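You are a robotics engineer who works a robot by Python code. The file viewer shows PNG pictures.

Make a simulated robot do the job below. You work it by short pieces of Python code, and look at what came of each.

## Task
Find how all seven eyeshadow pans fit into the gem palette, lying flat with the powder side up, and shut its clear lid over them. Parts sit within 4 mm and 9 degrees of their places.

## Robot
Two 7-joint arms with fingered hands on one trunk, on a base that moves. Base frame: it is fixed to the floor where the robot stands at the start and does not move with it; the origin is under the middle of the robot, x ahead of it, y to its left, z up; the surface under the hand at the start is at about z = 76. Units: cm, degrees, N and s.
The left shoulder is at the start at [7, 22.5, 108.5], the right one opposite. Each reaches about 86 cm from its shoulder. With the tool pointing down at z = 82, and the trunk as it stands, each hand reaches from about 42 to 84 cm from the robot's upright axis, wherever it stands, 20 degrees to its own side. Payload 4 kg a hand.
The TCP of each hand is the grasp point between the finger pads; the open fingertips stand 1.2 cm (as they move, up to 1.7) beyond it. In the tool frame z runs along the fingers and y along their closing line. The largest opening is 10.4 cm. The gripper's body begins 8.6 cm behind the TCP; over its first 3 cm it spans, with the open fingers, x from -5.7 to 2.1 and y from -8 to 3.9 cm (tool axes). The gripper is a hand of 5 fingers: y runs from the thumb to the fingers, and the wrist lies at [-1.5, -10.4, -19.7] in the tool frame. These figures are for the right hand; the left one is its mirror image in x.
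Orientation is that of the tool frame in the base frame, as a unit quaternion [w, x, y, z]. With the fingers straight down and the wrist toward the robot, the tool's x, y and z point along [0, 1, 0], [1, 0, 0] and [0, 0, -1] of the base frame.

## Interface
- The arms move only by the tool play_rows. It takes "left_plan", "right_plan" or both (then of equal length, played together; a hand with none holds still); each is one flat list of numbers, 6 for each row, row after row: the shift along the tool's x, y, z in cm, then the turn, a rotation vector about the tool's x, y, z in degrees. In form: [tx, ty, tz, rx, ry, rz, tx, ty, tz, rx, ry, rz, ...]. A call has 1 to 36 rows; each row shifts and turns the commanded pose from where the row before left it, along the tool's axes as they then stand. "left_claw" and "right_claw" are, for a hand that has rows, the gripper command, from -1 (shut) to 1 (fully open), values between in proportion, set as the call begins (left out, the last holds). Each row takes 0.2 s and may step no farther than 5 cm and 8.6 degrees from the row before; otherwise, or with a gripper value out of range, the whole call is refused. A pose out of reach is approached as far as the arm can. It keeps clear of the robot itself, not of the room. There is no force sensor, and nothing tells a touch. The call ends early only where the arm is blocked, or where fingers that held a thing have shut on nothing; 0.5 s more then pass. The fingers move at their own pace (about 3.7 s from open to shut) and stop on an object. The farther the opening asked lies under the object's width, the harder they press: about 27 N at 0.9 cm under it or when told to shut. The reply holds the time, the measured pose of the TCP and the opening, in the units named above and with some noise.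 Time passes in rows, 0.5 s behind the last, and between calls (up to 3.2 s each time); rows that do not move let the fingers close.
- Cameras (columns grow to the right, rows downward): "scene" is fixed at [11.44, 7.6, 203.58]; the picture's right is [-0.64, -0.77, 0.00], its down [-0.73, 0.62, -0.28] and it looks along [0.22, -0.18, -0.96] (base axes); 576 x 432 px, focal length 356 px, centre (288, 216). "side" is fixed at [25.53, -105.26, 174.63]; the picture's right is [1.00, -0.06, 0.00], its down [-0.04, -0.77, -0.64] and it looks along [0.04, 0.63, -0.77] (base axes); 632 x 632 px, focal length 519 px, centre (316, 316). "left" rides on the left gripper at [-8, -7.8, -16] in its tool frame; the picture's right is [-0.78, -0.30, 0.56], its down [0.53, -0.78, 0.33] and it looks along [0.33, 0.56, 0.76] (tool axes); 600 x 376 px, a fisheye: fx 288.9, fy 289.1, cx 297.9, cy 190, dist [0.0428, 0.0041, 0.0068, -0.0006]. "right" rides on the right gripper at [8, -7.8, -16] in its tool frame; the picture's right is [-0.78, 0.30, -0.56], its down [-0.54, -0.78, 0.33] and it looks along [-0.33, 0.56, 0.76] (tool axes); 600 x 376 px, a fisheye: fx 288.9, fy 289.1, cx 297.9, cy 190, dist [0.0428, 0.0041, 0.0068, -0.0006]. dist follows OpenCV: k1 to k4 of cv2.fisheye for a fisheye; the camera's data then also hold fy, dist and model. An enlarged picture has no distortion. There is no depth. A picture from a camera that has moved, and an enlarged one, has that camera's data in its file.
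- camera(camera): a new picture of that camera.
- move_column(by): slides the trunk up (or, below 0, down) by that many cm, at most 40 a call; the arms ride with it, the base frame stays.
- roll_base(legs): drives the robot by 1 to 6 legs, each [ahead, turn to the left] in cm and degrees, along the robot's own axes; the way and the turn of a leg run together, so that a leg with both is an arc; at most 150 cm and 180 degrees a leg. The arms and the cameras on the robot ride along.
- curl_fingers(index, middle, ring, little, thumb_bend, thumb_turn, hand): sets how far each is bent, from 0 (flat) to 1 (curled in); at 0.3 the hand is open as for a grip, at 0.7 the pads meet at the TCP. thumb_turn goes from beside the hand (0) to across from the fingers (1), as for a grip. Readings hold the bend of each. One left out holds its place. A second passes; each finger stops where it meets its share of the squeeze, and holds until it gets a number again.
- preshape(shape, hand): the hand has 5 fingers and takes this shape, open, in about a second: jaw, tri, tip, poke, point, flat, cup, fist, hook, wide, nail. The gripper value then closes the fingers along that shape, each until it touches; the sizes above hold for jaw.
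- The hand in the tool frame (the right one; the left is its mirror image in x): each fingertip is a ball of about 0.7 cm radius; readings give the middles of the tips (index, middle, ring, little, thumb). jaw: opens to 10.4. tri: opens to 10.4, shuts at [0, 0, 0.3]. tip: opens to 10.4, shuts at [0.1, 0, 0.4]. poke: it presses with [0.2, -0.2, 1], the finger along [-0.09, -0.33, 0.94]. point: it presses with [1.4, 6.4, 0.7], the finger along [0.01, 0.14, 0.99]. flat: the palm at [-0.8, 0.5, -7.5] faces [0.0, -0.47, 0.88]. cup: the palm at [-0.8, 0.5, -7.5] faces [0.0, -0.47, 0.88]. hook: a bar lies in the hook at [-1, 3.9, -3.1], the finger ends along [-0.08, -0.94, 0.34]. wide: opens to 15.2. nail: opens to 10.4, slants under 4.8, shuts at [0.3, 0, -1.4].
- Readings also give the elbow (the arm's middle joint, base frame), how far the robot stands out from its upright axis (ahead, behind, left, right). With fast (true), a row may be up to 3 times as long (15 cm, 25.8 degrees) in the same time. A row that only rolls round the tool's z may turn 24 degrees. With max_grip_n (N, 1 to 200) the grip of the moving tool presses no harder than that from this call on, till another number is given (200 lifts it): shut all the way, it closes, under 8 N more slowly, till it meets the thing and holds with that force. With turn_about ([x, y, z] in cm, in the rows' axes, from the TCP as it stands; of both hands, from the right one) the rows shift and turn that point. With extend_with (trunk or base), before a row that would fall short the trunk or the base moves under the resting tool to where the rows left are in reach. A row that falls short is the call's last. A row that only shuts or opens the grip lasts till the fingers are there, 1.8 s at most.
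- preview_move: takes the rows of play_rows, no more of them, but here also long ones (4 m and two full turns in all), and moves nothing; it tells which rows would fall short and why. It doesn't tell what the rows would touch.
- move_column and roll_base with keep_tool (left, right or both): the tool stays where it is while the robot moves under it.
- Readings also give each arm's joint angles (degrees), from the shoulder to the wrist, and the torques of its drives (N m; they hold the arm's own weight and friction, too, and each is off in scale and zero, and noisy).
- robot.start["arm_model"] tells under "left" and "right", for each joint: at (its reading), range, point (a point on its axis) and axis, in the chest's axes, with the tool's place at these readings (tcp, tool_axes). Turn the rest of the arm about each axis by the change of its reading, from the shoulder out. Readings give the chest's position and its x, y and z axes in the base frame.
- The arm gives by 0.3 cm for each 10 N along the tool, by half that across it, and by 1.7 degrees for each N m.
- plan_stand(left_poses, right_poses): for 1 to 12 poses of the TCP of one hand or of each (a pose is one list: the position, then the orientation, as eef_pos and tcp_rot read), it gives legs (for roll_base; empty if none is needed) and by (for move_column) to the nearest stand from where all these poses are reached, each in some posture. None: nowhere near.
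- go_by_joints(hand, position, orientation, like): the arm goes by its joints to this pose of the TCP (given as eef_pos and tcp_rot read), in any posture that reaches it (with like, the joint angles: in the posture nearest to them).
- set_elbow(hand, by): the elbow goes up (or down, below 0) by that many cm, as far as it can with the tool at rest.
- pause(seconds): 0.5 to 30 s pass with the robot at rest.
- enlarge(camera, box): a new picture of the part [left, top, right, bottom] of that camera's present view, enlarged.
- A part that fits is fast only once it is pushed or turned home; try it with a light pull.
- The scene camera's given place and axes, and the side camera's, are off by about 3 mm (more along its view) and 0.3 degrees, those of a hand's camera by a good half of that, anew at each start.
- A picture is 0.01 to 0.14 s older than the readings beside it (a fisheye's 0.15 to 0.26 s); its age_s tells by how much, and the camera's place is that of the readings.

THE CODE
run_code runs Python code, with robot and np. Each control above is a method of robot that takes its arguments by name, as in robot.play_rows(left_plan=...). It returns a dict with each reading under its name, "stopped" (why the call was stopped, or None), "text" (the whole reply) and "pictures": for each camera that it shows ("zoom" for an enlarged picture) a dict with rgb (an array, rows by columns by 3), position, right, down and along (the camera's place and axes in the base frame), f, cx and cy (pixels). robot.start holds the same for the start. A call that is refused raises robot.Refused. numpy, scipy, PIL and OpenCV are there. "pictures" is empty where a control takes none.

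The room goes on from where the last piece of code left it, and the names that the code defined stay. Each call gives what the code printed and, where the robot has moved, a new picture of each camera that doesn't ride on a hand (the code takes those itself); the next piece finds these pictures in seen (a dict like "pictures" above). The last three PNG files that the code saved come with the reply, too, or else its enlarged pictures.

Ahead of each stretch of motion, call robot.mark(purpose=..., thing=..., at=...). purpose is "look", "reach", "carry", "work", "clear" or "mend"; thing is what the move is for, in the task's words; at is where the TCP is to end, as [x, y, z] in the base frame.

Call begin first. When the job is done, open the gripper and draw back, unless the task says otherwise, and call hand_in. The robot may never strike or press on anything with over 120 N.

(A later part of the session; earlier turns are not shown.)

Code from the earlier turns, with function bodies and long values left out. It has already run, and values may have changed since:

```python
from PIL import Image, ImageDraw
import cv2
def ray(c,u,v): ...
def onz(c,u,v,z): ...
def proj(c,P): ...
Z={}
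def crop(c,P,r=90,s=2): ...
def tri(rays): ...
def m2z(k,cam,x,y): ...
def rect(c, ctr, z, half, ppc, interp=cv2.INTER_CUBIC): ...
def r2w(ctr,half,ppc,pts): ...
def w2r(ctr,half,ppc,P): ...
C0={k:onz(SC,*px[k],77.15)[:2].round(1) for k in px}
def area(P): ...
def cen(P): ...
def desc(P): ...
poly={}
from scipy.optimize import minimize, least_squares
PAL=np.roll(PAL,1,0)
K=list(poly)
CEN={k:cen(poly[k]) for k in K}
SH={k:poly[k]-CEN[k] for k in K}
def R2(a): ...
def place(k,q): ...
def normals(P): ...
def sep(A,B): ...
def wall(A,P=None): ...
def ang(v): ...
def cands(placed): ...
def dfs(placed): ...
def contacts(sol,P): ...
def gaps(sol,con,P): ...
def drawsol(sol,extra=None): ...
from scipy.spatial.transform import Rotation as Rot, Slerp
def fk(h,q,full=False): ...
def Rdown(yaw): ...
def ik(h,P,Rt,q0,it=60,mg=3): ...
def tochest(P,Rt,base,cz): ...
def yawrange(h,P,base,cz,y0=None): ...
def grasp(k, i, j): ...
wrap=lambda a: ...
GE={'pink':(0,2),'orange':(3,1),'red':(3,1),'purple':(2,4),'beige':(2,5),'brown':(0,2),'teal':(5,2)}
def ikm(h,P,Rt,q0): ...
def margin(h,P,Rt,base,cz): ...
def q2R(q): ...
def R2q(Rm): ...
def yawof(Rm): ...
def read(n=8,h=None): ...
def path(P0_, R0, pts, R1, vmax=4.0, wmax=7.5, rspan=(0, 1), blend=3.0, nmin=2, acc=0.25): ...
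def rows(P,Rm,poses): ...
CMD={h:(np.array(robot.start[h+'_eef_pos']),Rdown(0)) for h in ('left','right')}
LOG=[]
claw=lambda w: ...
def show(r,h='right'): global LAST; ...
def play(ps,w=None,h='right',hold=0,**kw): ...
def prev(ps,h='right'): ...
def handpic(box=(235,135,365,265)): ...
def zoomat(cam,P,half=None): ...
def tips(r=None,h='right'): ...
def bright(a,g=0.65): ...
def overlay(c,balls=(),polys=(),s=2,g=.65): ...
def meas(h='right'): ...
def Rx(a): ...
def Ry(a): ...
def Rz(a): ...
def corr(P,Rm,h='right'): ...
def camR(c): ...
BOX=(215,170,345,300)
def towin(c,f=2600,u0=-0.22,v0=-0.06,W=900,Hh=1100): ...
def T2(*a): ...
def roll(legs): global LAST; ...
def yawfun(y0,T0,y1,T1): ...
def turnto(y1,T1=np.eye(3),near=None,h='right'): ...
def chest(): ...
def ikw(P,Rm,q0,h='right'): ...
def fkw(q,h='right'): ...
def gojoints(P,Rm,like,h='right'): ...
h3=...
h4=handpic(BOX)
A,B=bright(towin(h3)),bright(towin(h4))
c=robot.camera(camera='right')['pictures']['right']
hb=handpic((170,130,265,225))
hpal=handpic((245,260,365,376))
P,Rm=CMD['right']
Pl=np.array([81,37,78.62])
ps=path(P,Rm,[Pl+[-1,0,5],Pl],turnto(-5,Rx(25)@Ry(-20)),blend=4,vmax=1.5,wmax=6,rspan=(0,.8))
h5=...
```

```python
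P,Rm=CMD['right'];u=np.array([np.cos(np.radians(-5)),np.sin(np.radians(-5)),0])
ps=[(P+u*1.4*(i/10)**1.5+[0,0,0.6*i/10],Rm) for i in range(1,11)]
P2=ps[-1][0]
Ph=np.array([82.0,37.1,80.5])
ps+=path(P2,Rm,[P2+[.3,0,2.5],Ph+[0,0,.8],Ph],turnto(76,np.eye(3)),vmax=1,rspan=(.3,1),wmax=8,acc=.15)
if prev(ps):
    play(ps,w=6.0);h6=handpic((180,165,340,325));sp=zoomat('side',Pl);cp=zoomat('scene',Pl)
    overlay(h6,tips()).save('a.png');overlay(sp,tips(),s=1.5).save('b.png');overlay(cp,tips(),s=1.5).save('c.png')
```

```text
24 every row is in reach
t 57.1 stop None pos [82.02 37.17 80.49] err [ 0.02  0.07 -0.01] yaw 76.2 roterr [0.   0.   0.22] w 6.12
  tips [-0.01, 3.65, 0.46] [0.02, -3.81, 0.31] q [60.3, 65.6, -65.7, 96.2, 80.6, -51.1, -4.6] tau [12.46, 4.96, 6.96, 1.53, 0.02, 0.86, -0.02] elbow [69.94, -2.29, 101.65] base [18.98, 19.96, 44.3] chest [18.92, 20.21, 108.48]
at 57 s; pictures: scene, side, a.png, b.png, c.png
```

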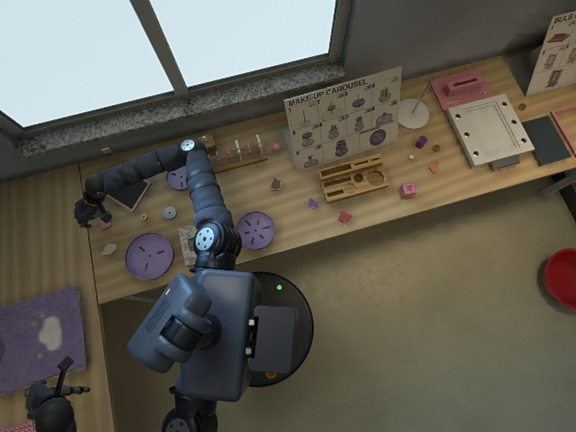

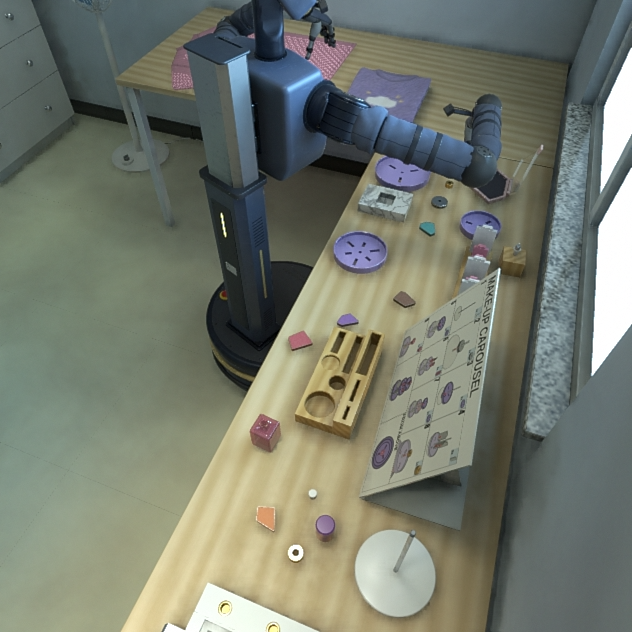

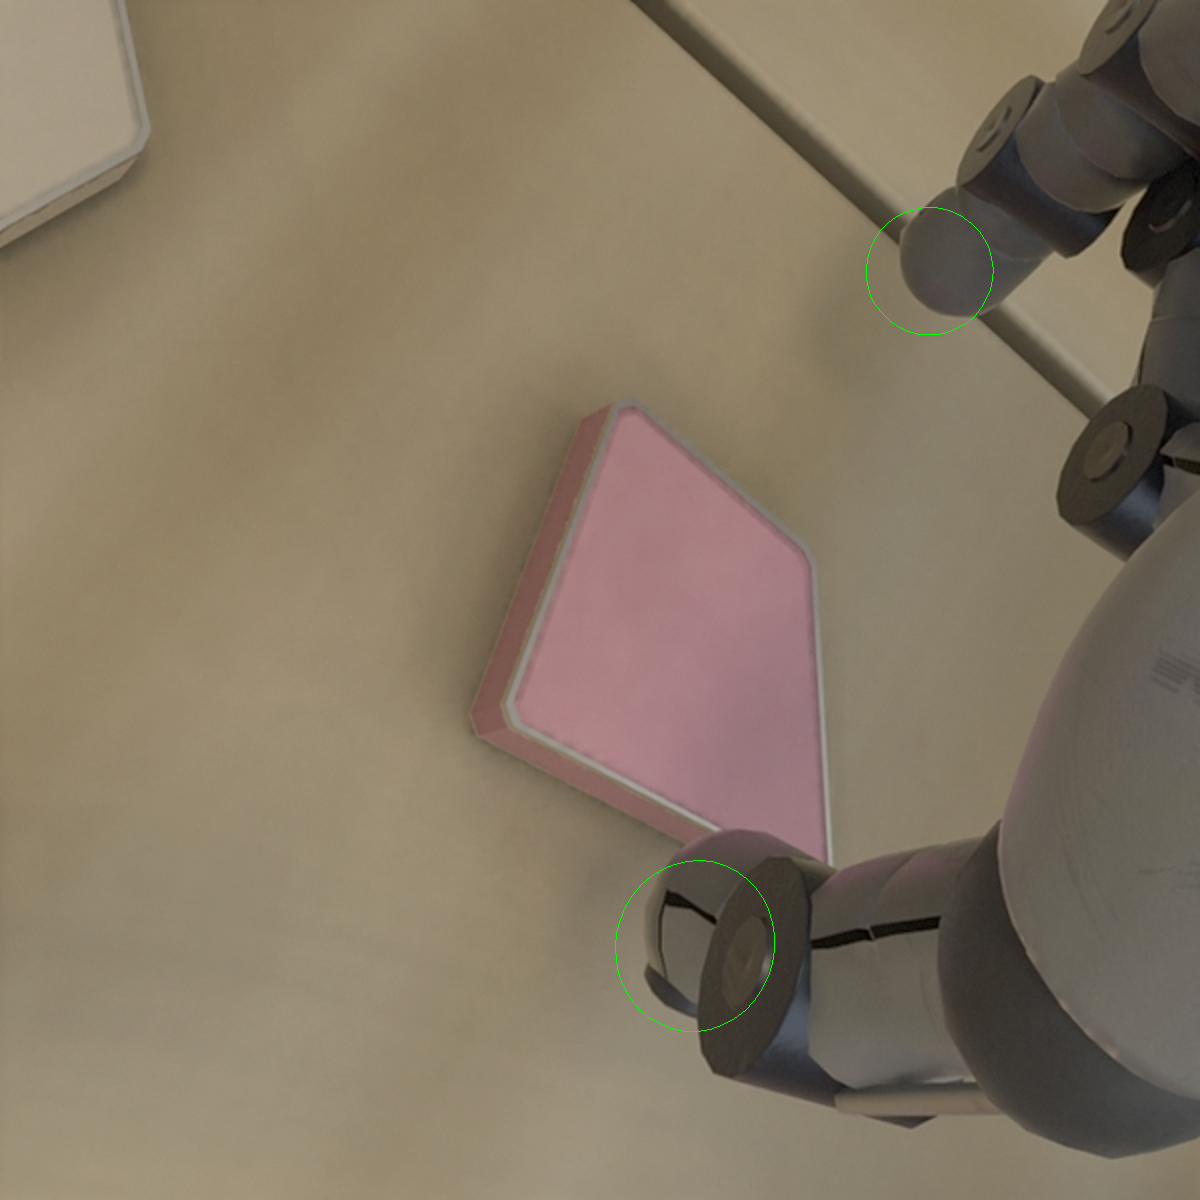

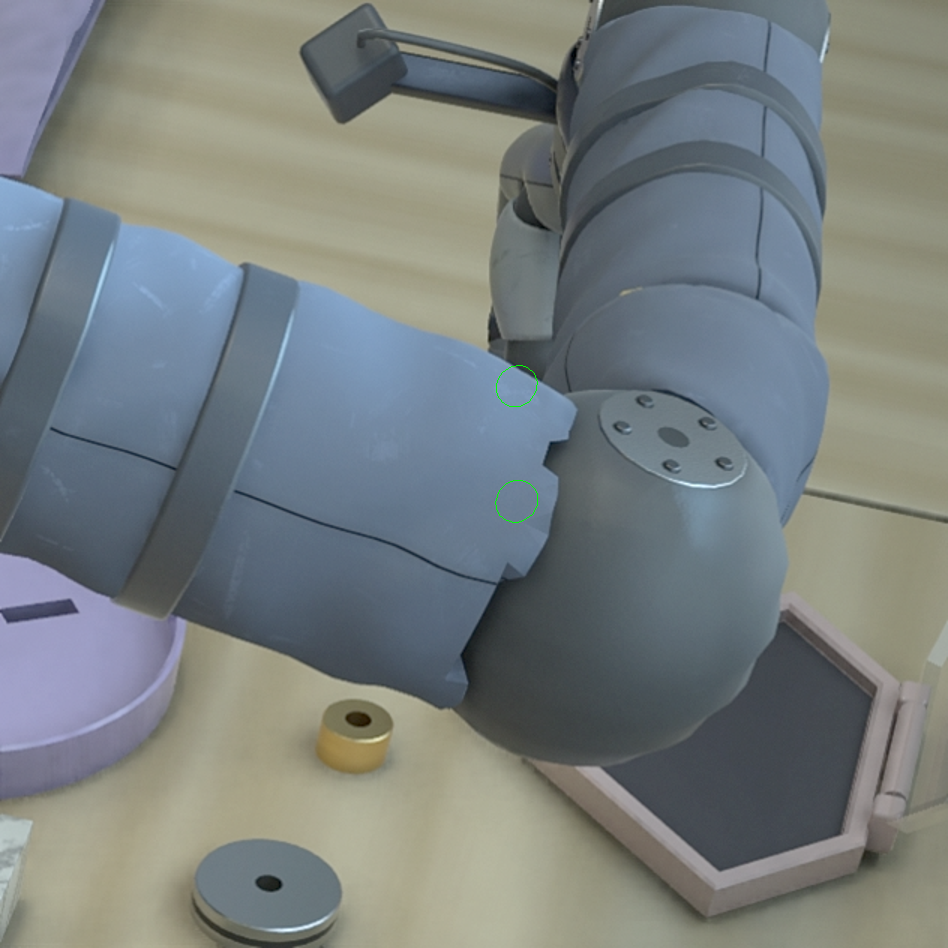

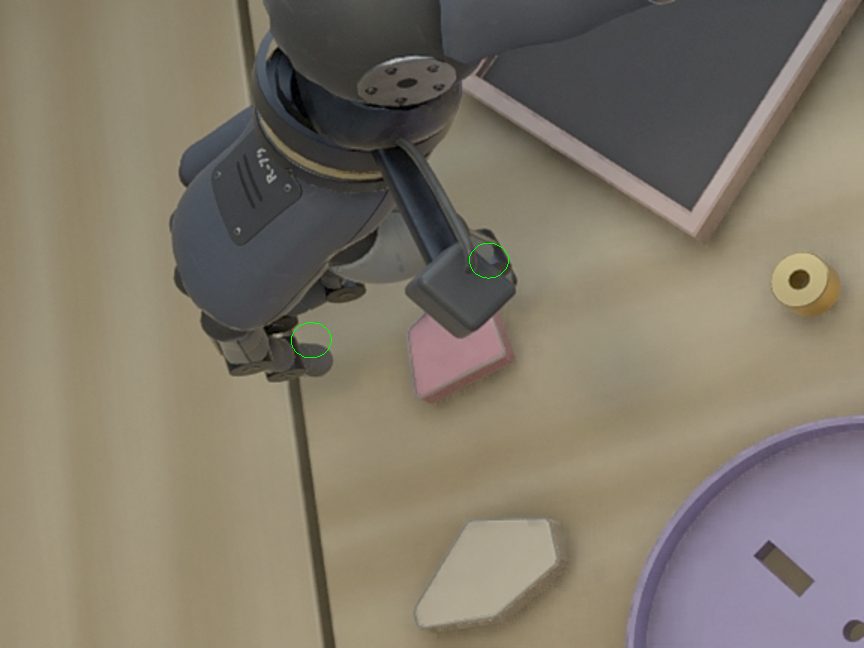

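```python
from scipy import ndimage as ndi
RIM=0.075
def lines2poly(Ls):
    out=[]
    for i in range(len(Ls)):
        (a,b),(c,d)=Ls[i-1],Ls[i];t=np.linalg.solve(np.c_[b-a,c-d],c-a);out.append(a+t[0]*(b-a))
    return np.array(out)
def offs(P,d):
    n=normals(P);d=np.broadcast_to(d,len(P));return lines2poly([(P[i]+n[i]*d[i],P[(i+1)%len(P)]+n[i]*d[i]) for i in range(len(P))])
def lab(c):
    if '_lab' not in c:
        L=cv2.cvtColor(c['rgb'].astype(np.float32)/255,cv2.COLOR_RGB2Lab);L[...,1:]*=1.5;c['_lab']=L
    return c['_lab']
def plane(z): return (np.array([0,0,z]),np.eye(3)) if np.isscalar(z) else z
def lift(P,z):
    t,Rm=plane(z);P=np.asarray(P);return t+P[...,0:1]*Rm[:,0]+P[...,1:2]*Rm[:,1]
def strip(c,a,b,n,z,ds,m=40,mg=.28):
    L=np.linalg.norm(b-a);mg=min(mg,.3*L);t=np.linspace(mg/L,1-mg/L,m)
    X=a+(b-a)*t[:,None,None]+n*ds[None,:,None];uv=proj(c,lift(X,z)).astype(np.float32)-.5
    return t,cv2.remap(lab(c),uv[...,0],uv[...,1],cv2.INTER_CUBIC,borderMode=cv2.BORDER_REPLICATE)
def fitedge(c,a,b,n,z,rg=.15,band=RIM,sl=.1):
    st=.005;ds=np.arange(-rg-.3,rg+.3,st);t,S=strip(c,a,b,n,z,ds)
    S=ndi.gaussian_filter1d(S,1.0,axis=0);Gd=np.linalg.norm(ndi.gaussian_filter1d(S,2,axis=1,order=1),axis=2)
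    if band:
        k=int(round(band/st));Gi=np.roll(Gd,k,1);deep=np.roll(ndi.uniform_filter1d(Gd,20,axis=1),k+28,1)
        Sc=np.sqrt(Gi)+.7*np.sqrt(Gd)-1.0*np.sqrt(deep)
    else: Sc=np.sqrt(Gd)
    d0=np.arange(-rg,rg+1e-6,st);best=(-1e9,)
    for s in np.arange(-sl,sl+1e-6,st*2):
        idx=(d0[None,:]+s*(t[:,None]-.5)-ds[0])/st
        v=ndi.map_coordinates(Sc,[np.broadcast_to(np.arange(len(t))[:,None],idx.shape),idx],order=1).mean(0);j=v.argmax()
        if v[j]>best[0]: best=(v[j],d0[j],s)
    v,d,s=best;return a+n*(d-s/2),b+n*(d+s/2),v
def fitpoly(c,P,z,**kw):
    n=normals(P);o=[fitedge(c,P[i],P[(i+1)%len(P)],n[i],z,**kw) for i in range(len(P))]
    return [(a,b) for a,b,_ in o],np.array([v for *_,v in o])
def posefit(S,Ls,q0,use=None,scale=False):
    use=range(len(S)) if use is None else use
    def f(x):
        A=(S*(x[3] if scale else 1))@R2(x[2]).T+x[:2];n=normals(A)
        return np.concatenate([(np.array([.8*Ls[i][0]+.2*Ls[i][1],.2*Ls[i][0]+.8*Ls[i][1]])-A[i])@n[i] for i in use])
    o=least_squares(f,np.r_[q0[:3],1.] if scale else np.array(q0[:3],float),loss='soft_l1',f_scale=.02);return o.x,o.fun
def coarse(c,S,q0,z,rg=1.0,ra=8):
    ppc=50;im=rect({**c,'rgb':lab(c)},q0[:2],z,5,ppc,cv2.INTER_LINEAR)
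    gx=ndi.gaussian_filter(im,(1.2,1.2,0),order=(0,1,0));gy=-ndi.gaussian_filter(im,(1.2,1.2,0),order=(1,0,0));best=(-1e9,);k=int(rg*ppc)
    for a in np.arange(-ra,ra+.1,1.)+q0[2]:
        A=S@R2(a).T;n=normals(A);sc=0
        for i in range(len(A)):
            Gn=np.sqrt(np.linalg.norm(gx*n[i,0]+gy*n[i,1],axis=2));b=A[(i+1)%len(A)]
            for t in np.linspace(.1,.9,max(2,int(3*np.linalg.norm(b-A[i])))):
                for dd,wt in ((-RIM,1),(0,.5),(-.27,-1)):
                    u,v=w2r((0,0),5,ppc,A[i]+t*(b-A[i])+dd*n[i]).astype(int);sc=sc+wt*Gn[v-k:v+k+1,u-k:u+k+1]
        j=np.unravel_index(sc.argmax(),sc.shape)
        if sc[j]>best[0]: best=(sc[j],q0[0]+(j[1]-k)/ppc,q0[1]-(j[0]-k)/ppc,a)
    return np.array(best[1:])
def rview(c,ctr,z,polys,half=3.5,size=600,g=.65):
    ppc=size/2/half;im=Image.fromarray(bright(rect(c,ctr,z,half,ppc),g));d=ImageDraw.Draw(im)
    for j,P in enumerate(polys):
        u=w2r(ctr,half,ppc,P)-.5
        for i in range(len(u)):
            a,b=u[i],u[(i+1)%len(u)];m=max(2,int(np.linalg.norm(b-a)/16))
            for t in np.arange(m)/m: d.line([tuple(a+(b-a)*t),tuple(a+(b-a)*(t+.5/m))],fill=[(0,255,255),(255,255,0),(0,255,0)][min(j,2)])
    return im
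def findpan(c,k,q0,z,**kw):
    q=coarse(c,SH[k],np.array(q0,float),z,**kw);Ls,v=fitpoly(c,place(k,q),z,rg=.1,sl=.16);q,res=posefit(SH[k],Ls,q);P=lines2poly(Ls)
    print(k,q.round(2),'res',np.abs(res).max().round(3),'q',v.round(1),'area',round(area(P),2),*desc(P));return q,P
def montage(ims,name='a.png',cols=3):
    w,h=ims[0].size;W=Image.new('RGB',(w*min(cols,len(ims)),h*((len(ims)-1)//cols+1)))
    for i,m in enumerate(ims): W.paste(m,((i%cols)*w,(i//cols)*h))
    W.save(name)
ims=[];FP={}
for nm,c,k,q0,z in [('ps',Z['pink','side'],'pink',[*CEN['pink'],0],77.),('pc',Z['pink','scene'],'pink',[*CEN['pink'],0],77.),('ph',h6,'pink',[82,37.1,240],77.),('bh',hb,'beige',[72.6,41,0],77.),('bs',Z['beige','side'],'beige',[72.3,41.8,0],77.),('os',Z['orange','side'],'orange',[*CEN['orange'],0],77.)]:
    q,P=findpan(c,k,q0,z);FP[nm]=(q,P);ims.append(rview(c,q[:2],z,[P],size=500))
montage(ims)
for c,r in ((h5,LOG[-2]),(h6,LOG[-1]),(hb,LOG[-3])):
    Rm=q2R(r['right_tcp_rot']);print((Rm.T@(c['position']-r['right_eef_pos'])).round(2),Rot.from_matrix(Rm.T@camR(c)).as_rotvec(degrees=True).round(2))
print(CMD['right'][1].T@(h6['position']-CMD['right'][0]))
```

```text
pink [  8.48 -77.53  -0.44] res 0.078 q [3.2 3.6 3.5 3.2] area 13.54 [3.09 3.97 4.44 3.81] [125.9  76.2  93.9  64.1]
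pink [  8.85 -77.51  -0.44] res 0.039 q [1.5 1.5 1.4 1.3] area 13.04 [2.99 3.92 4.32 3.79] [125.8  76.   94.4  63.9]
pink [ 82.22  36.85 237.82] res 0.062 q [1.5 2.  1.6 2. ] area 13.24 [3.13 3.89 4.43 3.7 ] [126.6  75.5  94.2  63.8]
beige [72.96 40.9  -0.59] res 0.12 q [1.8 1.8 1.8 1.3 1.2 1.8] area 17.34 [3.27 1.96 3.25 4.09 0.89 3.  ] [143.7 115.7 108.2 115.6 134.6 102.2]
beige [72.32 41.94 -0.21] res 0.127 q [1.8 1.5 1.9 1.7 1.5 1.7] area 17.36 [3.16 2.03 3.26 3.97 0.96 3.04] [144.1 116.4 107.1 115.6 138.3  98.6]
orange [ 18.24 -72.41  -0.44] res 0.081 q [3.9 3.6 3.1 3.1] area 11.5 [3.98 4.38 3.26 2.52] [119.1  58.1  94.3  88.6]
[  8.06  -7.8  -15.92] [-38.55  38.43 143.63]
[  8.04  -7.58 -15.92] [-38.81  38.59 143.53]
[  8.    -7.72 -16.04] [-38.54  38.57 143.69]
[  8.01329917  -7.54264121 -15.91      ]
at 57 s; pictures: a.png
```

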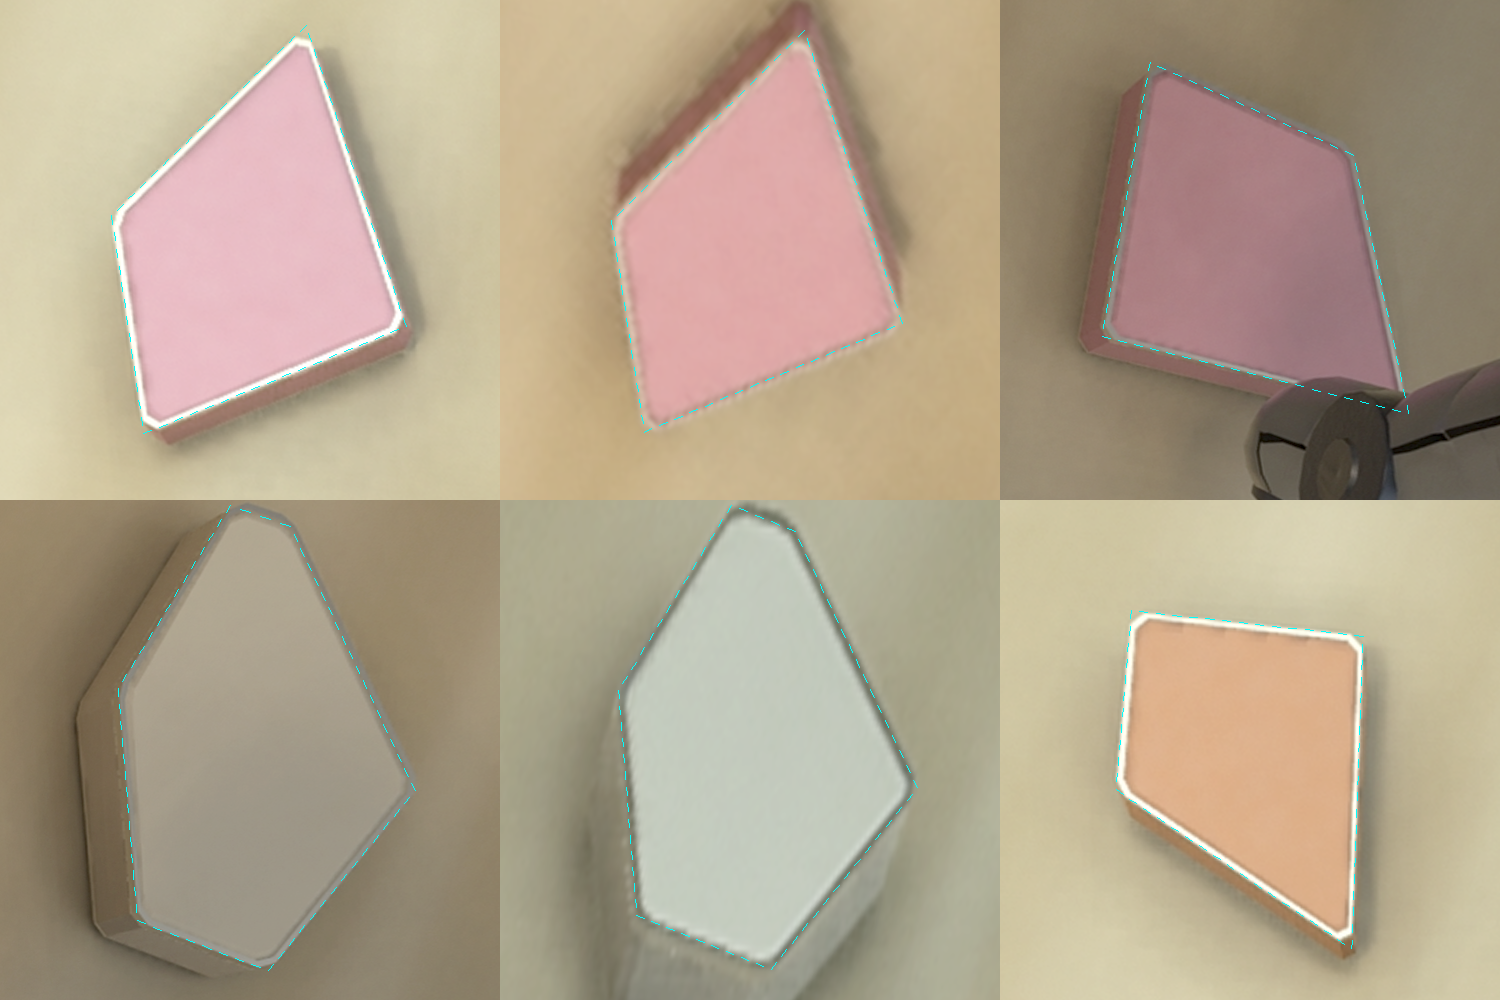

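```python
MOUNT=np.array([8.0,-7.8,-16.0]);MR=Rot.from_rotvec([-38.6,38.5,143.6],degrees=True).as_matrix()
def atpose(c,pose):
    P,Rm=pose;M=Rm@MR;return {**c,'position':P+Rm@MOUNT,'right':M[:,0],'down':M[:,1],'along':M[:,2],'pose':(P.copy(),Rm.copy()),'rawpos':c.get('rawpos',c['position'])}
def hpic(box=(205,170,345,310),n=3):
    cs=[handpic(box) for _ in range(n)];c=dict(cs[-1]);c['rgb']=np.mean([x['rgb'] for x in cs],0).round().astype(np.uint8);return atpose(c,CMD['right'])
RIM=0.10
h7=hpic((215,195,325,305))
ims=[];rowsim=[]
for nm,c,k,q0,z in [('ps',Z['pink','side'],'pink',[*CEN['pink'],0],77.),('ph',h7,'pink',[82,37.1,240],77.),('bh',hb,'beige',[72.6,41,0],77.)]:
    q,P=findpan(c,k,q0,z);FP[nm]=(q,P);ims.append(rview(c,q[:2],z,[P],size=500));n=normals(P)
    for i in range(4):
        t,S=strip({**c,'_lab':c['rgb']},P[i],P[(i+1)%len(P)],n[i],z,np.arange(-.3,.2,.004),m=200);S=bright(S).copy();S[:20,75]=[0,255,255];S[:20,50]=[0,255,255];rowsim.append(S)
Image.fromarray(np.hstack(rowsim)).save('a.png')
for k in K:
    for cam in ('side','scene'):
        q,P=findpan(Z[k,cam],k,[*CEN[k],0] if (k,cam)!=('beige','side') else [72.3,41.8,0],77.1);FP[k,cam]=(q,P)
```

```text
pink [  8.48 -77.53  -0.44] res 0.074 q [3.1 3.6 3.5 3.2] area 13.52 [3.08 3.96 4.43 3.81] [125.9  76.2  93.9  64.1]
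pink [ 82.18  36.62 236.83] res 0.089 q [1.8 2.4 1.8 2.2] area 13.6 [3.08 3.98 4.44 3.83] [126.   76.   94.1  63.9]
beige [72.96 40.85  0.23] res 0.101 q [1.8 1.8 1.8 1.3 0.8 1.8] area 17.25 [3.26 1.96 3.23 4.19 0.88 2.87] [143.9 115.8 108.  115.8 121.8 114.7]
beige [72.27 41.79  0.12] res 0.125 q [1.8 1.5 1.9 1.7 1.6 1.8] area 17.32 [3.16 2.03 3.26 3.97 0.96 3.05] [144.  116.1 107.2 115.7 138.6  98.4]
beige [71.82 41.06  0.61] res 0.051 q [1.3 1.3 1.2 1.2 1.1 1.2] area 16.72 [3.07 1.91 3.24 4.01 0.9  3.03] [145.4 116.1 108.  115.3 131.  104.2]
teal [63.81  5.46 -0.85] res 0.04 q [1.3 1.6 1.6 1.8 1.6 1.6] area 15.53 [1.22 4.28 1.64 3.95 2.25 1.98] [130.7 125.2  99.7 121.9 102.6 139.9]
teal [63.55  5.18 -0.56] res 0.029 q [2.  2.2 2.  1.9 2.1 2.1] area 15.67 [1.29 4.29 1.66 3.95 2.24 1.94] [133.9 121.7 100.2 121.5 103.  139.6]
brown [ 52.51 -20.82  -0.31] res 0.027 q [1.5 1.4 1.6 1.5 1.7] area 14.93 [3.81 3.03 4.08 1.33 3.16] [ 91.4 116.   77.  145.7 109.8]
brown [ 5.248e+01 -2.090e+01 -3.000e-02] res 0.025 q [2.2 2.  2.  2.1 2. ] area 14.99 [3.77 3.06 4.07 1.31 3.21] [ 91.3 115.9  77.2 145.8 109.7]
purple [ 37.67 -26.63  -0.45] res 0.047 q [2.1 2.1 2.2 2.2 2.1] area 11.01 [2.41 1.47 4.3  3.24 2.2 ] [139.9  90.6 133.9  64.3 111.3]
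purple [ 37.73 -26.69  -0.49] res 0.054 q [1.9 2.  1.8 2.  2. ] area 10.97 [2.4  1.48 4.28 3.21 2.22] [138.9  90.5 134.3  64.4 111.9]
red [ 25.87 -32.14  -0.61] res 0.021 q [1.9 1.6 1.7 1.7] area 18.27 [3.69 5.17 4.26 4.12] [102.8  84.5  80.2  92.6]
red [ 26.02 -32.23  -0.61] res 0.039 q [2.  1.5 1.8 1.9] area 18.33 [3.67 5.2  4.31 4.1 ] [102.6  85.3  78.8  93.2]
orange [ 18.25 -72.45  -0.4 ] res 0.076 q [3.9 3.6 3.1 3.1] area 11.48 [3.98 4.37 3.26 2.52] [119.1  58.1  94.3  88.6]
orange [ 18.53 -72.38   1.02] res 0.127 q [1.4 1.2 1.3 1.4] area 10.56 [3.88 4.18 3.17 2.34] [119.6  57.6  94.2  88.6]
pink [  8.49 -77.56  -0.47] res 0.075 q [3.1 3.6 3.5 3.2] area 13.51 [3.08 3.96 4.43 3.81] [125.9  76.2  93.9  64.1]
pink [  8.85 -77.44  -0.44] res 0.034 q [1.5 1.4 1.4 1.3] area 12.99 [2.98 3.91 4.31 3.79] [125.8  76.1  94.2  63.9]
at 57 s; pictures: a.png
```

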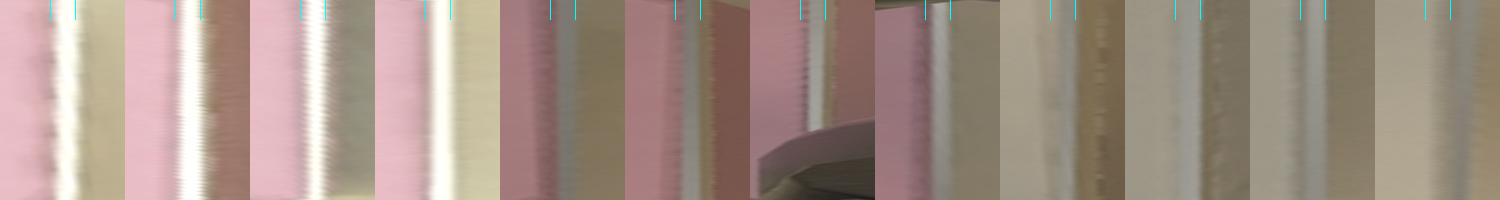

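```python
RIM=0.08
def setshape(k,q,P,d=0.):
    S=(offs(P,d)-q[:2])@R2(q[2]);SH[k]=S-cen(S)
setshape('pink',*FP['pink','side'],-.005);setshape('orange',*FP['orange','side'],-.005);setshape('beige',*FP['beige','side'],-.01)
for k in ('teal','brown','purple','red'):
    Ps=[(FP[k,c][1]-cen(FP[k,c][1])) for c in ('side','scene')];S=np.mean(Ps,0);SH[k]=S-cen(S)
G={k:grasp(k,*v) for k,v in GE.items()}
ZT=77.1
qp,Pp=findpan(h7,'pink',[82.1,36.6,237],ZT);g=G['pink'];print(g)
yw=wrap(g['yaw']+qp[2]);Rg=Rdown(yw)@Rx(-0.8)
Pg=np.r_[qp[:2]+R2(qp[2])@g['mid'],77.45]+Rdown(yw)[:,0]*0.25;print(yw,Pg)
robot.mark(purpose='reach',thing='pink eyeshadow pan',at=[float(Pg[0]),float(Pg[1]),77.0])
play(path(*CMD['right'],[Pg],Rg,vmax=.9),w=4.6)
ha=hpic((215,175,340,300))
play(path(*CMD['right'],[Pg-[0,0,.5]],Rg,vmax=.3))
hb2=hpic((215,175,340,300))
A,B=bright(towin(ha)),bright(towin(hb2));gA=A.mean(2);gB=B.mean(2)
Image.fromarray(np.hstack([B,np.dstack([gA,gB,gB]).astype(np.uint8)])).resize((1440,880)).save('a.png')
for c in (ha,hb2): findpan(c,'pink',qp,ZT,rg=.5,ra=3)
```

```text
pink [ 82.12  36.57 236.95] res 0.006 q [1.8 2.4 1.8 2.3] area 13.45 [3.07 3.96 4.41 3.81] [125.9  76.   94.1  64.1]
{'yaw': np.float64(-166.12653610289308), 'mid': array([-0.06831961, -0.01687382]), 'w': np.float64(3.5832736808120016), 'half': np.float64(4.95735331208174), 'pi': (0.9, 2.17), 'pj': (1.56, 2.86)}
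70.82142699792459 [81.90783423 36.71690705 77.45      ]
t 58.4 stop None pos [81.93 36.94 77.51] err [0.02 0.22 0.06] yaw 70.7 roterr [ 0.02  0.02 -0.16] w 4.56
  tips [-0.06, 3.02, 0.4] [0.02, -3.02, 0.29] q [58.0, 66.2, -68.9, 97.4, 73.7, -45.5, 4.8] tau [12.19, 5.37, 6.58, 1.96, -0.19, 0.93, 0.03] elbow [69.76, -2.56, 101.13] base [18.98, 19.96, 44.3] chest [18.92, 20.21, 108.46]
t 59.2 stop None pos [81.94 37.02 77.26] err [0.03 0.3  0.31] yaw 70.8 roterr [ 0.13 -0.   -0.05] w 4.54
  tips [-0.06, 3.02, 0.4] [0.02, -3.02, 0.29] q [57.7, 66.1, -68.9, 97.3, 73.5, -45.1, 4.7] tau [9.62, 4.07, 4.86, 1.25, -0.23, 0.47, -0.03] elbow [69.76, -2.56, 101.13] base [18.98, 19.96, 44.3] chest [18.87, 20.2, 108.47]
pink [ 82.1   36.33 236.56] res 0.059 q [1.5 2.2 1.2 1.4] area 13.09 [3.12 3.87 4.4  3.67] [126.4  75.5  94.2  63.9]
pink [ 81.98  36.35 236.98] res 0.103 q [1.6 2.3 1.9 1.2] area 12.79 [3.1  3.83 4.35 3.6 ] [126.8  75.1  94.   64.1]
at 59 s; pictures: scene, side, a.png
```

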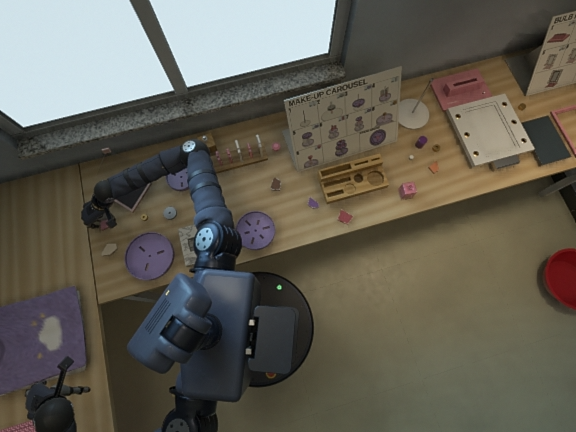

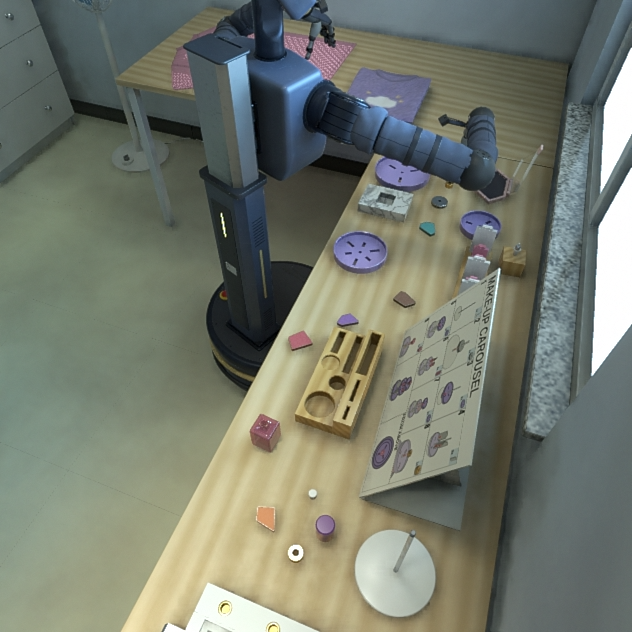

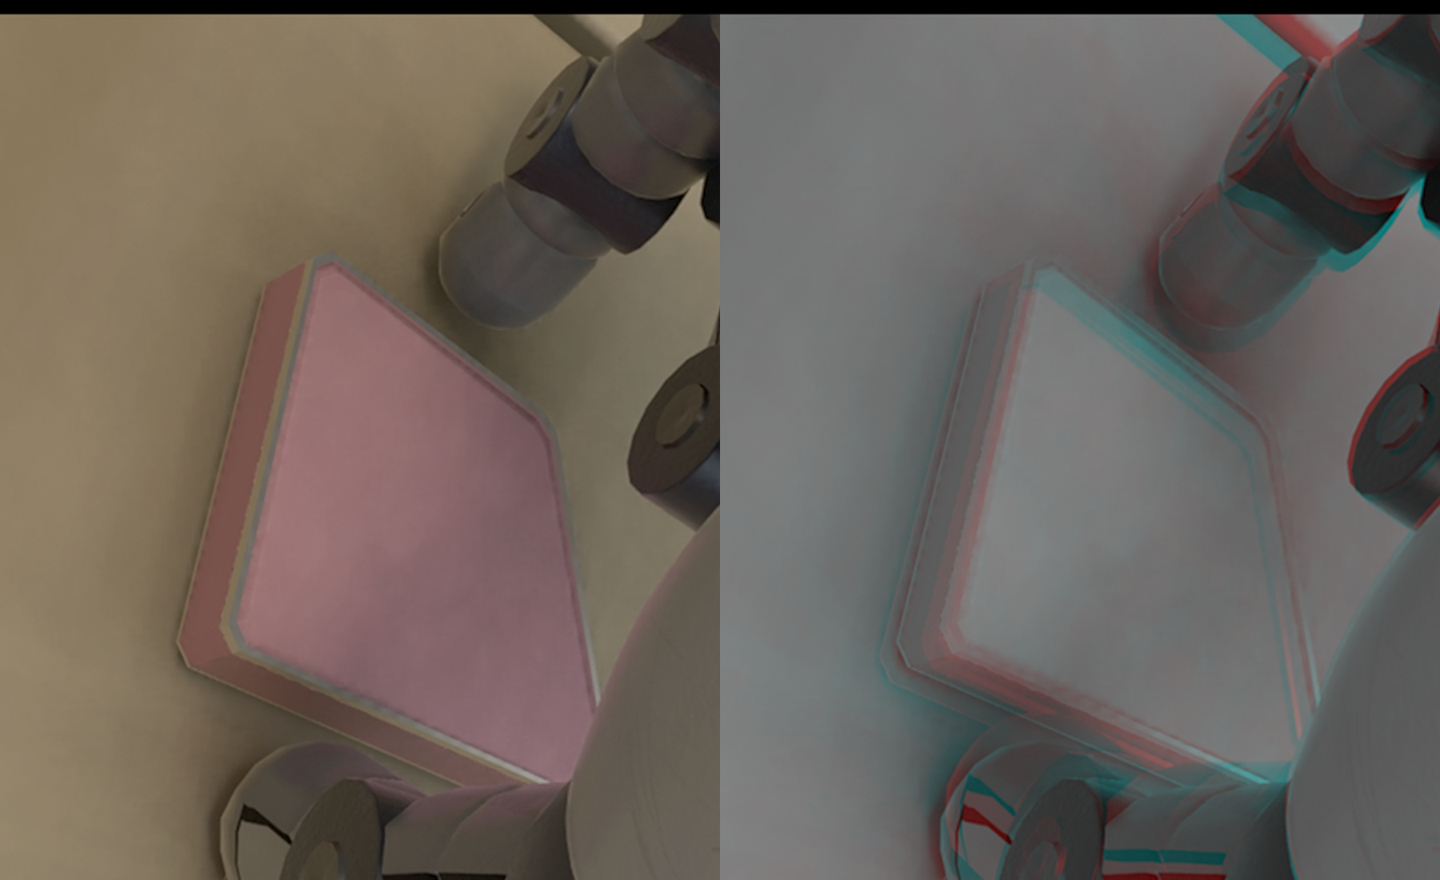

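```python
BX=(215,175,340,300)
hb2=hpic(BX)
Pg2=Pg.copy();Pg2[2]=77.17
play([(Pg2,Rg)],w=3.2,hold=4);print(LAST['right_bend'])
hc=hpic(BX)
def cmp(c1,c2,name='a.png'):
    A,B=bright(towin(c1)),bright(towin(c2));gA=A.mean(2);gB=B.mean(2)
    Image.fromarray(np.hstack([B,np.dstack([gA,gB,gB]).astype(np.uint8)])).resize((1260,770),Image.LANCZOS).save(name)
cmp(hb2,hc)
for c in (hb2,hc): findpan(c,'pink',qp,77.15,rg=.5,ra=3)
```

```text
t 60.7 stop None pos [81.93 37.01 77.24] err [0.02 0.29 0.07] yaw 70.8 roterr [ 0.02  0.02 -0.05] w 3.53
  tips [0.03, 2.16, 0.22] [0.05, -2.39, 0.16] q [57.7, 66.2, -68.9, 97.4, 73.6, -45.2, 4.7] tau [12.09, 5.15, 6.71, 1.85, -0.12, 0.85, 0.0] elbow [69.76, -2.56, 101.13] base [18.98, 19.96, 44.3] chest [18.91, 20.21, 108.46]
[0.58, 0.98, 1.0, 1.0, 0.56, 1.0]
pink [ 81.95  36.4  236.82] res 0.046 q [1.5 2.3 1.9 1.3] area 12.98 [3.01 3.88 4.34 3.74] [125.7  76.3  94.   64. ]
pink [ 82.12  36.54 236.89] res 0.077 q [1.5 2.2 0.9 1.2] area 13.06 [3.14 3.91 4.37 3.59] [126.7  75.   93.1  65.2]
at 61 s; pictures: scene, side, a.png
```

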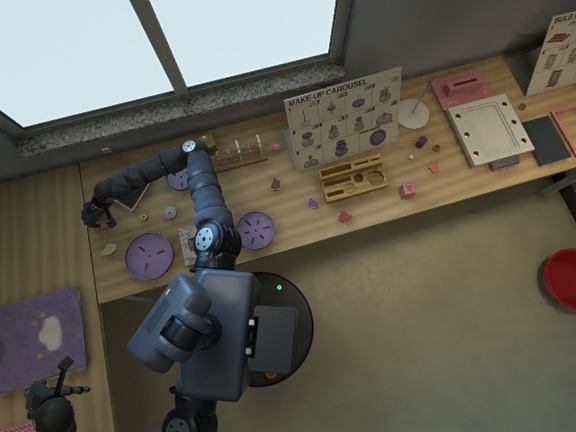

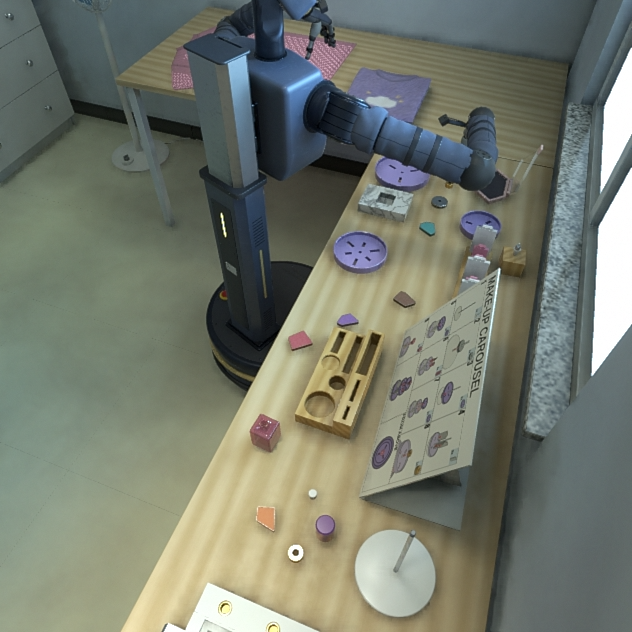

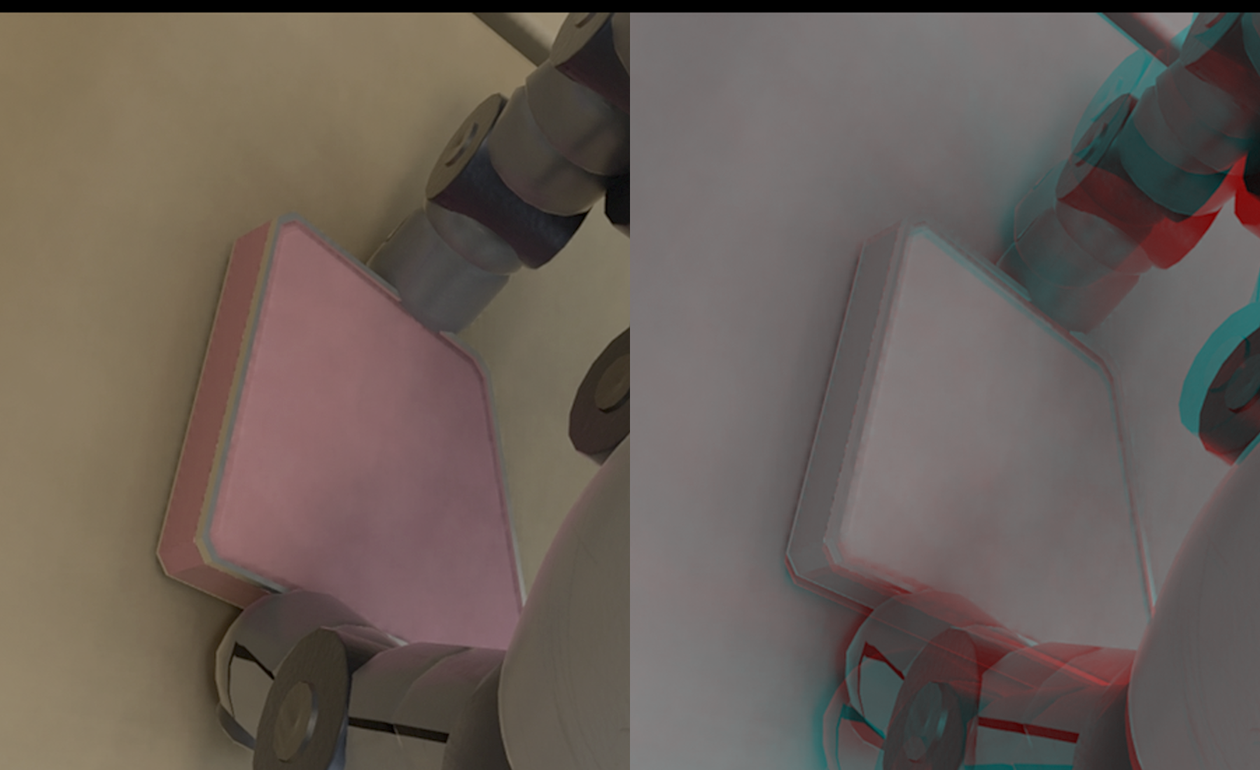

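```python
print([(r['time'],r['right_grip_width'],r['right_bend']) for r in LOG])
robot.mark(purpose='carry',thing='pink eyeshadow pan',at=[89.5,27.7,78.6])
hd=hpic(BX)
play(path(*CMD['right'],[Pg2+[0,0,1.2]],Rg,vmax=.5),hold=3,max_grip_n=4);print(LAST['right_bend'])
he=hpic(BX);cmp(hc,hd,'a.png');cmp(hd,he,'b.png')
```

```text
[(7.1, 4.77, [0.51, 0.93, 0.95, 0.96, 0.52, 1.0]), (8.3, 4.77, [0.51, 0.93, 0.95, 0.96, 0.52, 1.0]), (10.4, 3.05, [0.59, 0.99, 1.0, 1.0, 0.57, 1.0]), (11.9, 3.05, [0.59, 1.0, 1.0, 1.0, 0.57, 1.0]), (15.2, 1.26, [0.65, 0.93, 0.95, 0.96, 0.65, 1.0]), (24.3, 0.0, [0.7, 0.97, 0.98, 0.99, 0.71, 1.0]), (28.9, 0.0, [0.7, 0.97, 0.98, 0.99, 0.71, 1.0]), (30.8, 3.29, [0.56, 0.93, 0.95, 0.97, 0.58, 1.0]), (32.1, 2.24, [0.58, 0.93, 0.95, 0.96, 0.61, 1.0]), (33.4, 0.83, [0.66, 0.95, 0.97, 0.98, 0.67, 1.0]), (37.7, 0.79, [0.65, 0.96, 0.98, 0.99, 0.66, 1.0]), (46.6, 0.86, [0.66, 0.95, 0.97, 0.98, 0.66, 1.0]), (50.7, 0.79, [0.65, 0.96, 0.97, 0.98, 0.66, 1.0]), (57.1, 6.12, [0.46, 0.93, 0.95, 0.96, 0.47, 1.0]), (58.4, 4.56, [0.52, 0.93, 0.95, 0.96, 0.53, 1.0]), (59.2, 4.54, [0.52, 0.93, 0.95, 0.96, 0.52, 1.0]), (60.7, 3.53, [0.58, 0.98, 1.0, 1.0, 0.56, 1.0])]
t 62.2 stop None pos [81.94 36.77 78.34] err [ 0.03  0.05 -0.03] yaw 70.8 roterr [ 0.02  0.02 -0.05] w 3.46
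  tips [0.14, 2.18, 0.31] [0.01, -2.55, 0.35] q [58.6, 66.6, -68.2, 98.1, 74.3, -46.7, 4.8] tau [12.66, 4.56, 6.76, 1.6, -0.13, 0.87, -0.04] elbow [69.52, -3.1, 101.45] base [18.98, 19.96, 44.3] chest [18.92, 20.21, 108.46]
[0.58, 0.99, 1.0, 1.0, 0.57, 1.0]
at 62 s; pictures: scene, side, a.png, b.png
```

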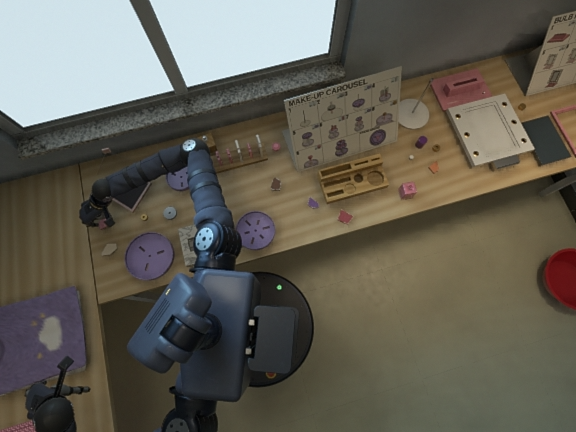

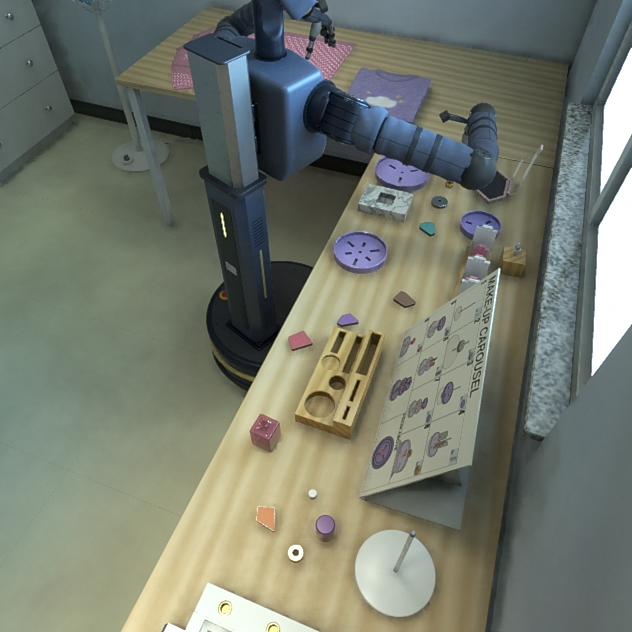

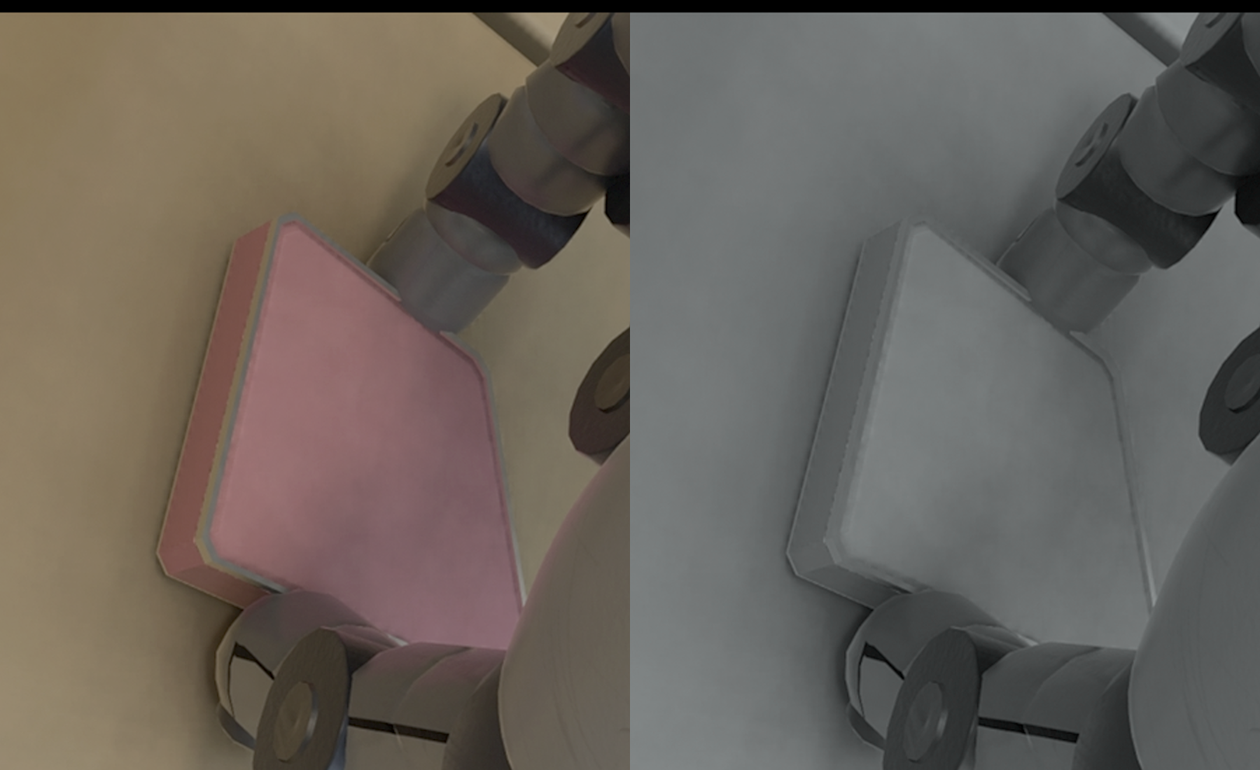

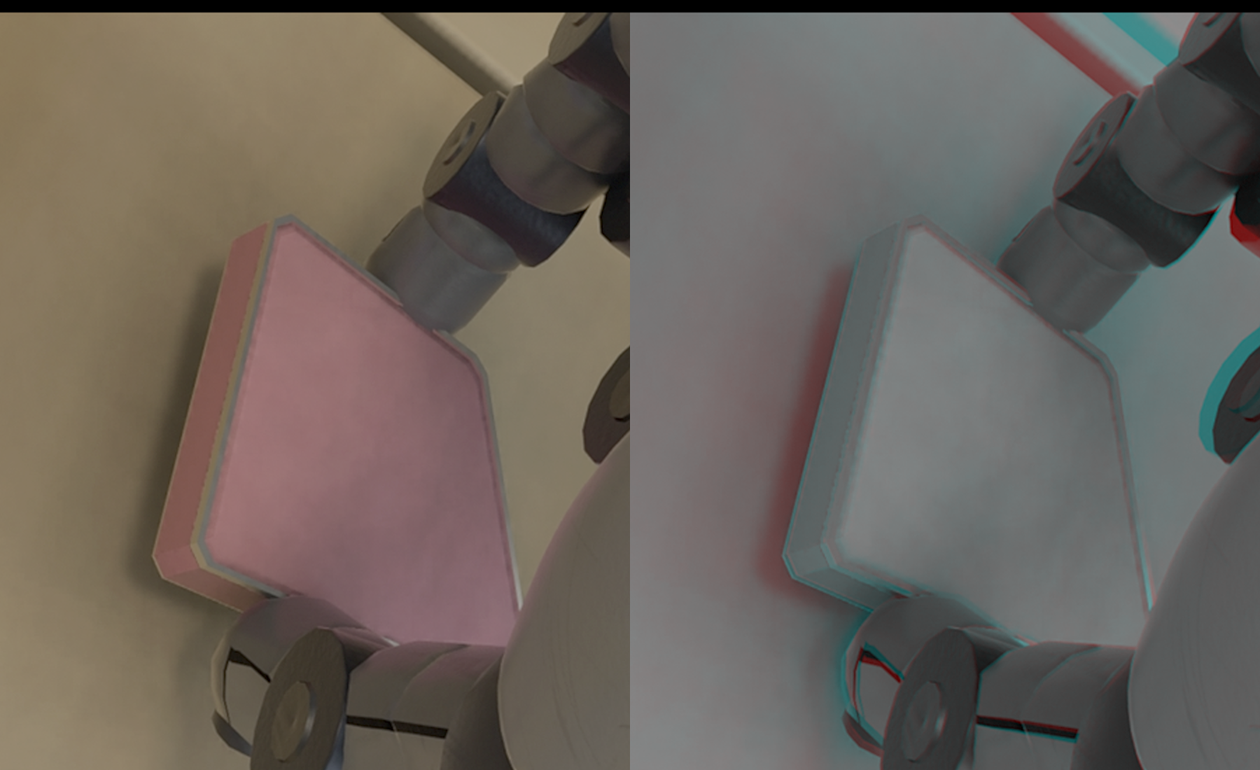

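```python
PATCH={'idx':(640,200,60),'thumb':(400,1000,70),'mid':(860,590,38),'panA':(400,340,50),'panB':(300,790,50)}
def shift(c1,c2,patch=None):
    A=cv2.GaussianBlur(towin(c1).astype(np.float32),(0,0),1.5);B=cv2.GaussianBlur(towin(c2).astype(np.float32),(0,0),1.5)
    gm=lambda I:np.sqrt(np.hypot(cv2.Sobel(I,-1,1,0),cv2.Sobel(I,-1,0,1)).sum(2))
    A,B=np.pad(gm(A),60),np.pad(gm(B),60);o={}
    for k,(x,y,r) in (patch or PATCH).items():
        x+=60;y+=60;M=cv2.matchTemplate(B[y-r-40:y+r+40,x-r-40:x+r+40],A[y-r:y+r,x-r:x+r],cv2.TM_CCOEFF_NORMED);j=np.unravel_index(M.argmax(),M.shape);o[k]=(int(j[1]-40),int(j[0]-40))
    return o
for i in range(5):
    r=robot.pause(seconds=0.7);LAST=r;hf=hpic(BX,1);s=shift(he,hf);print(r['time'],r['right_grip_width'],r['right_bend'],s)
    if max(np.abs(s['panA']).max(),np.abs(s['panB']).max())>10: break
cmp(he,hf)
```

```text
62.9 3.46 [0.58, 0.99, 1.0, 1.0, 0.57, 1.0] {'idx': (0, 0), 'thumb': (0, 0), 'mid': (0, 0), 'panA': (0, 0), 'panB': (0, 0)}
63.6 3.46 [0.58, 0.99, 1.0, 1.0, 0.57, 1.0] {'idx': (0, 0), 'thumb': (0, 0), 'mid': (0, 0), 'panA': (0, 0), 'panB': (0, 0)}
64.3 3.46 [0.58, 0.99, 1.0, 1.0, 0.57, 1.0] {'idx': (0, 0), 'thumb': (0, 0), 'mid': (0, 0), 'panA': (0, 0), 'panB': (0, 0)}
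65.0 3.46 [0.58, 0.99, 1.0, 1.0, 0.57, 1.0] {'idx': (0, 0), 'thumb': (0, 0), 'mid': (0, 0), 'panA': (0, 0), 'panB': (0, 0)}
65.7 3.24 [0.57, 0.99, 1.0, 1.0, 0.57, 1.0] {'idx': (0, 1), 'thumb': (0, -2), 'mid': (0, 0), 'panA': (1, -1), 'panB': (1, -3)}
at 66 s; pictures: scene, side, a.png
```

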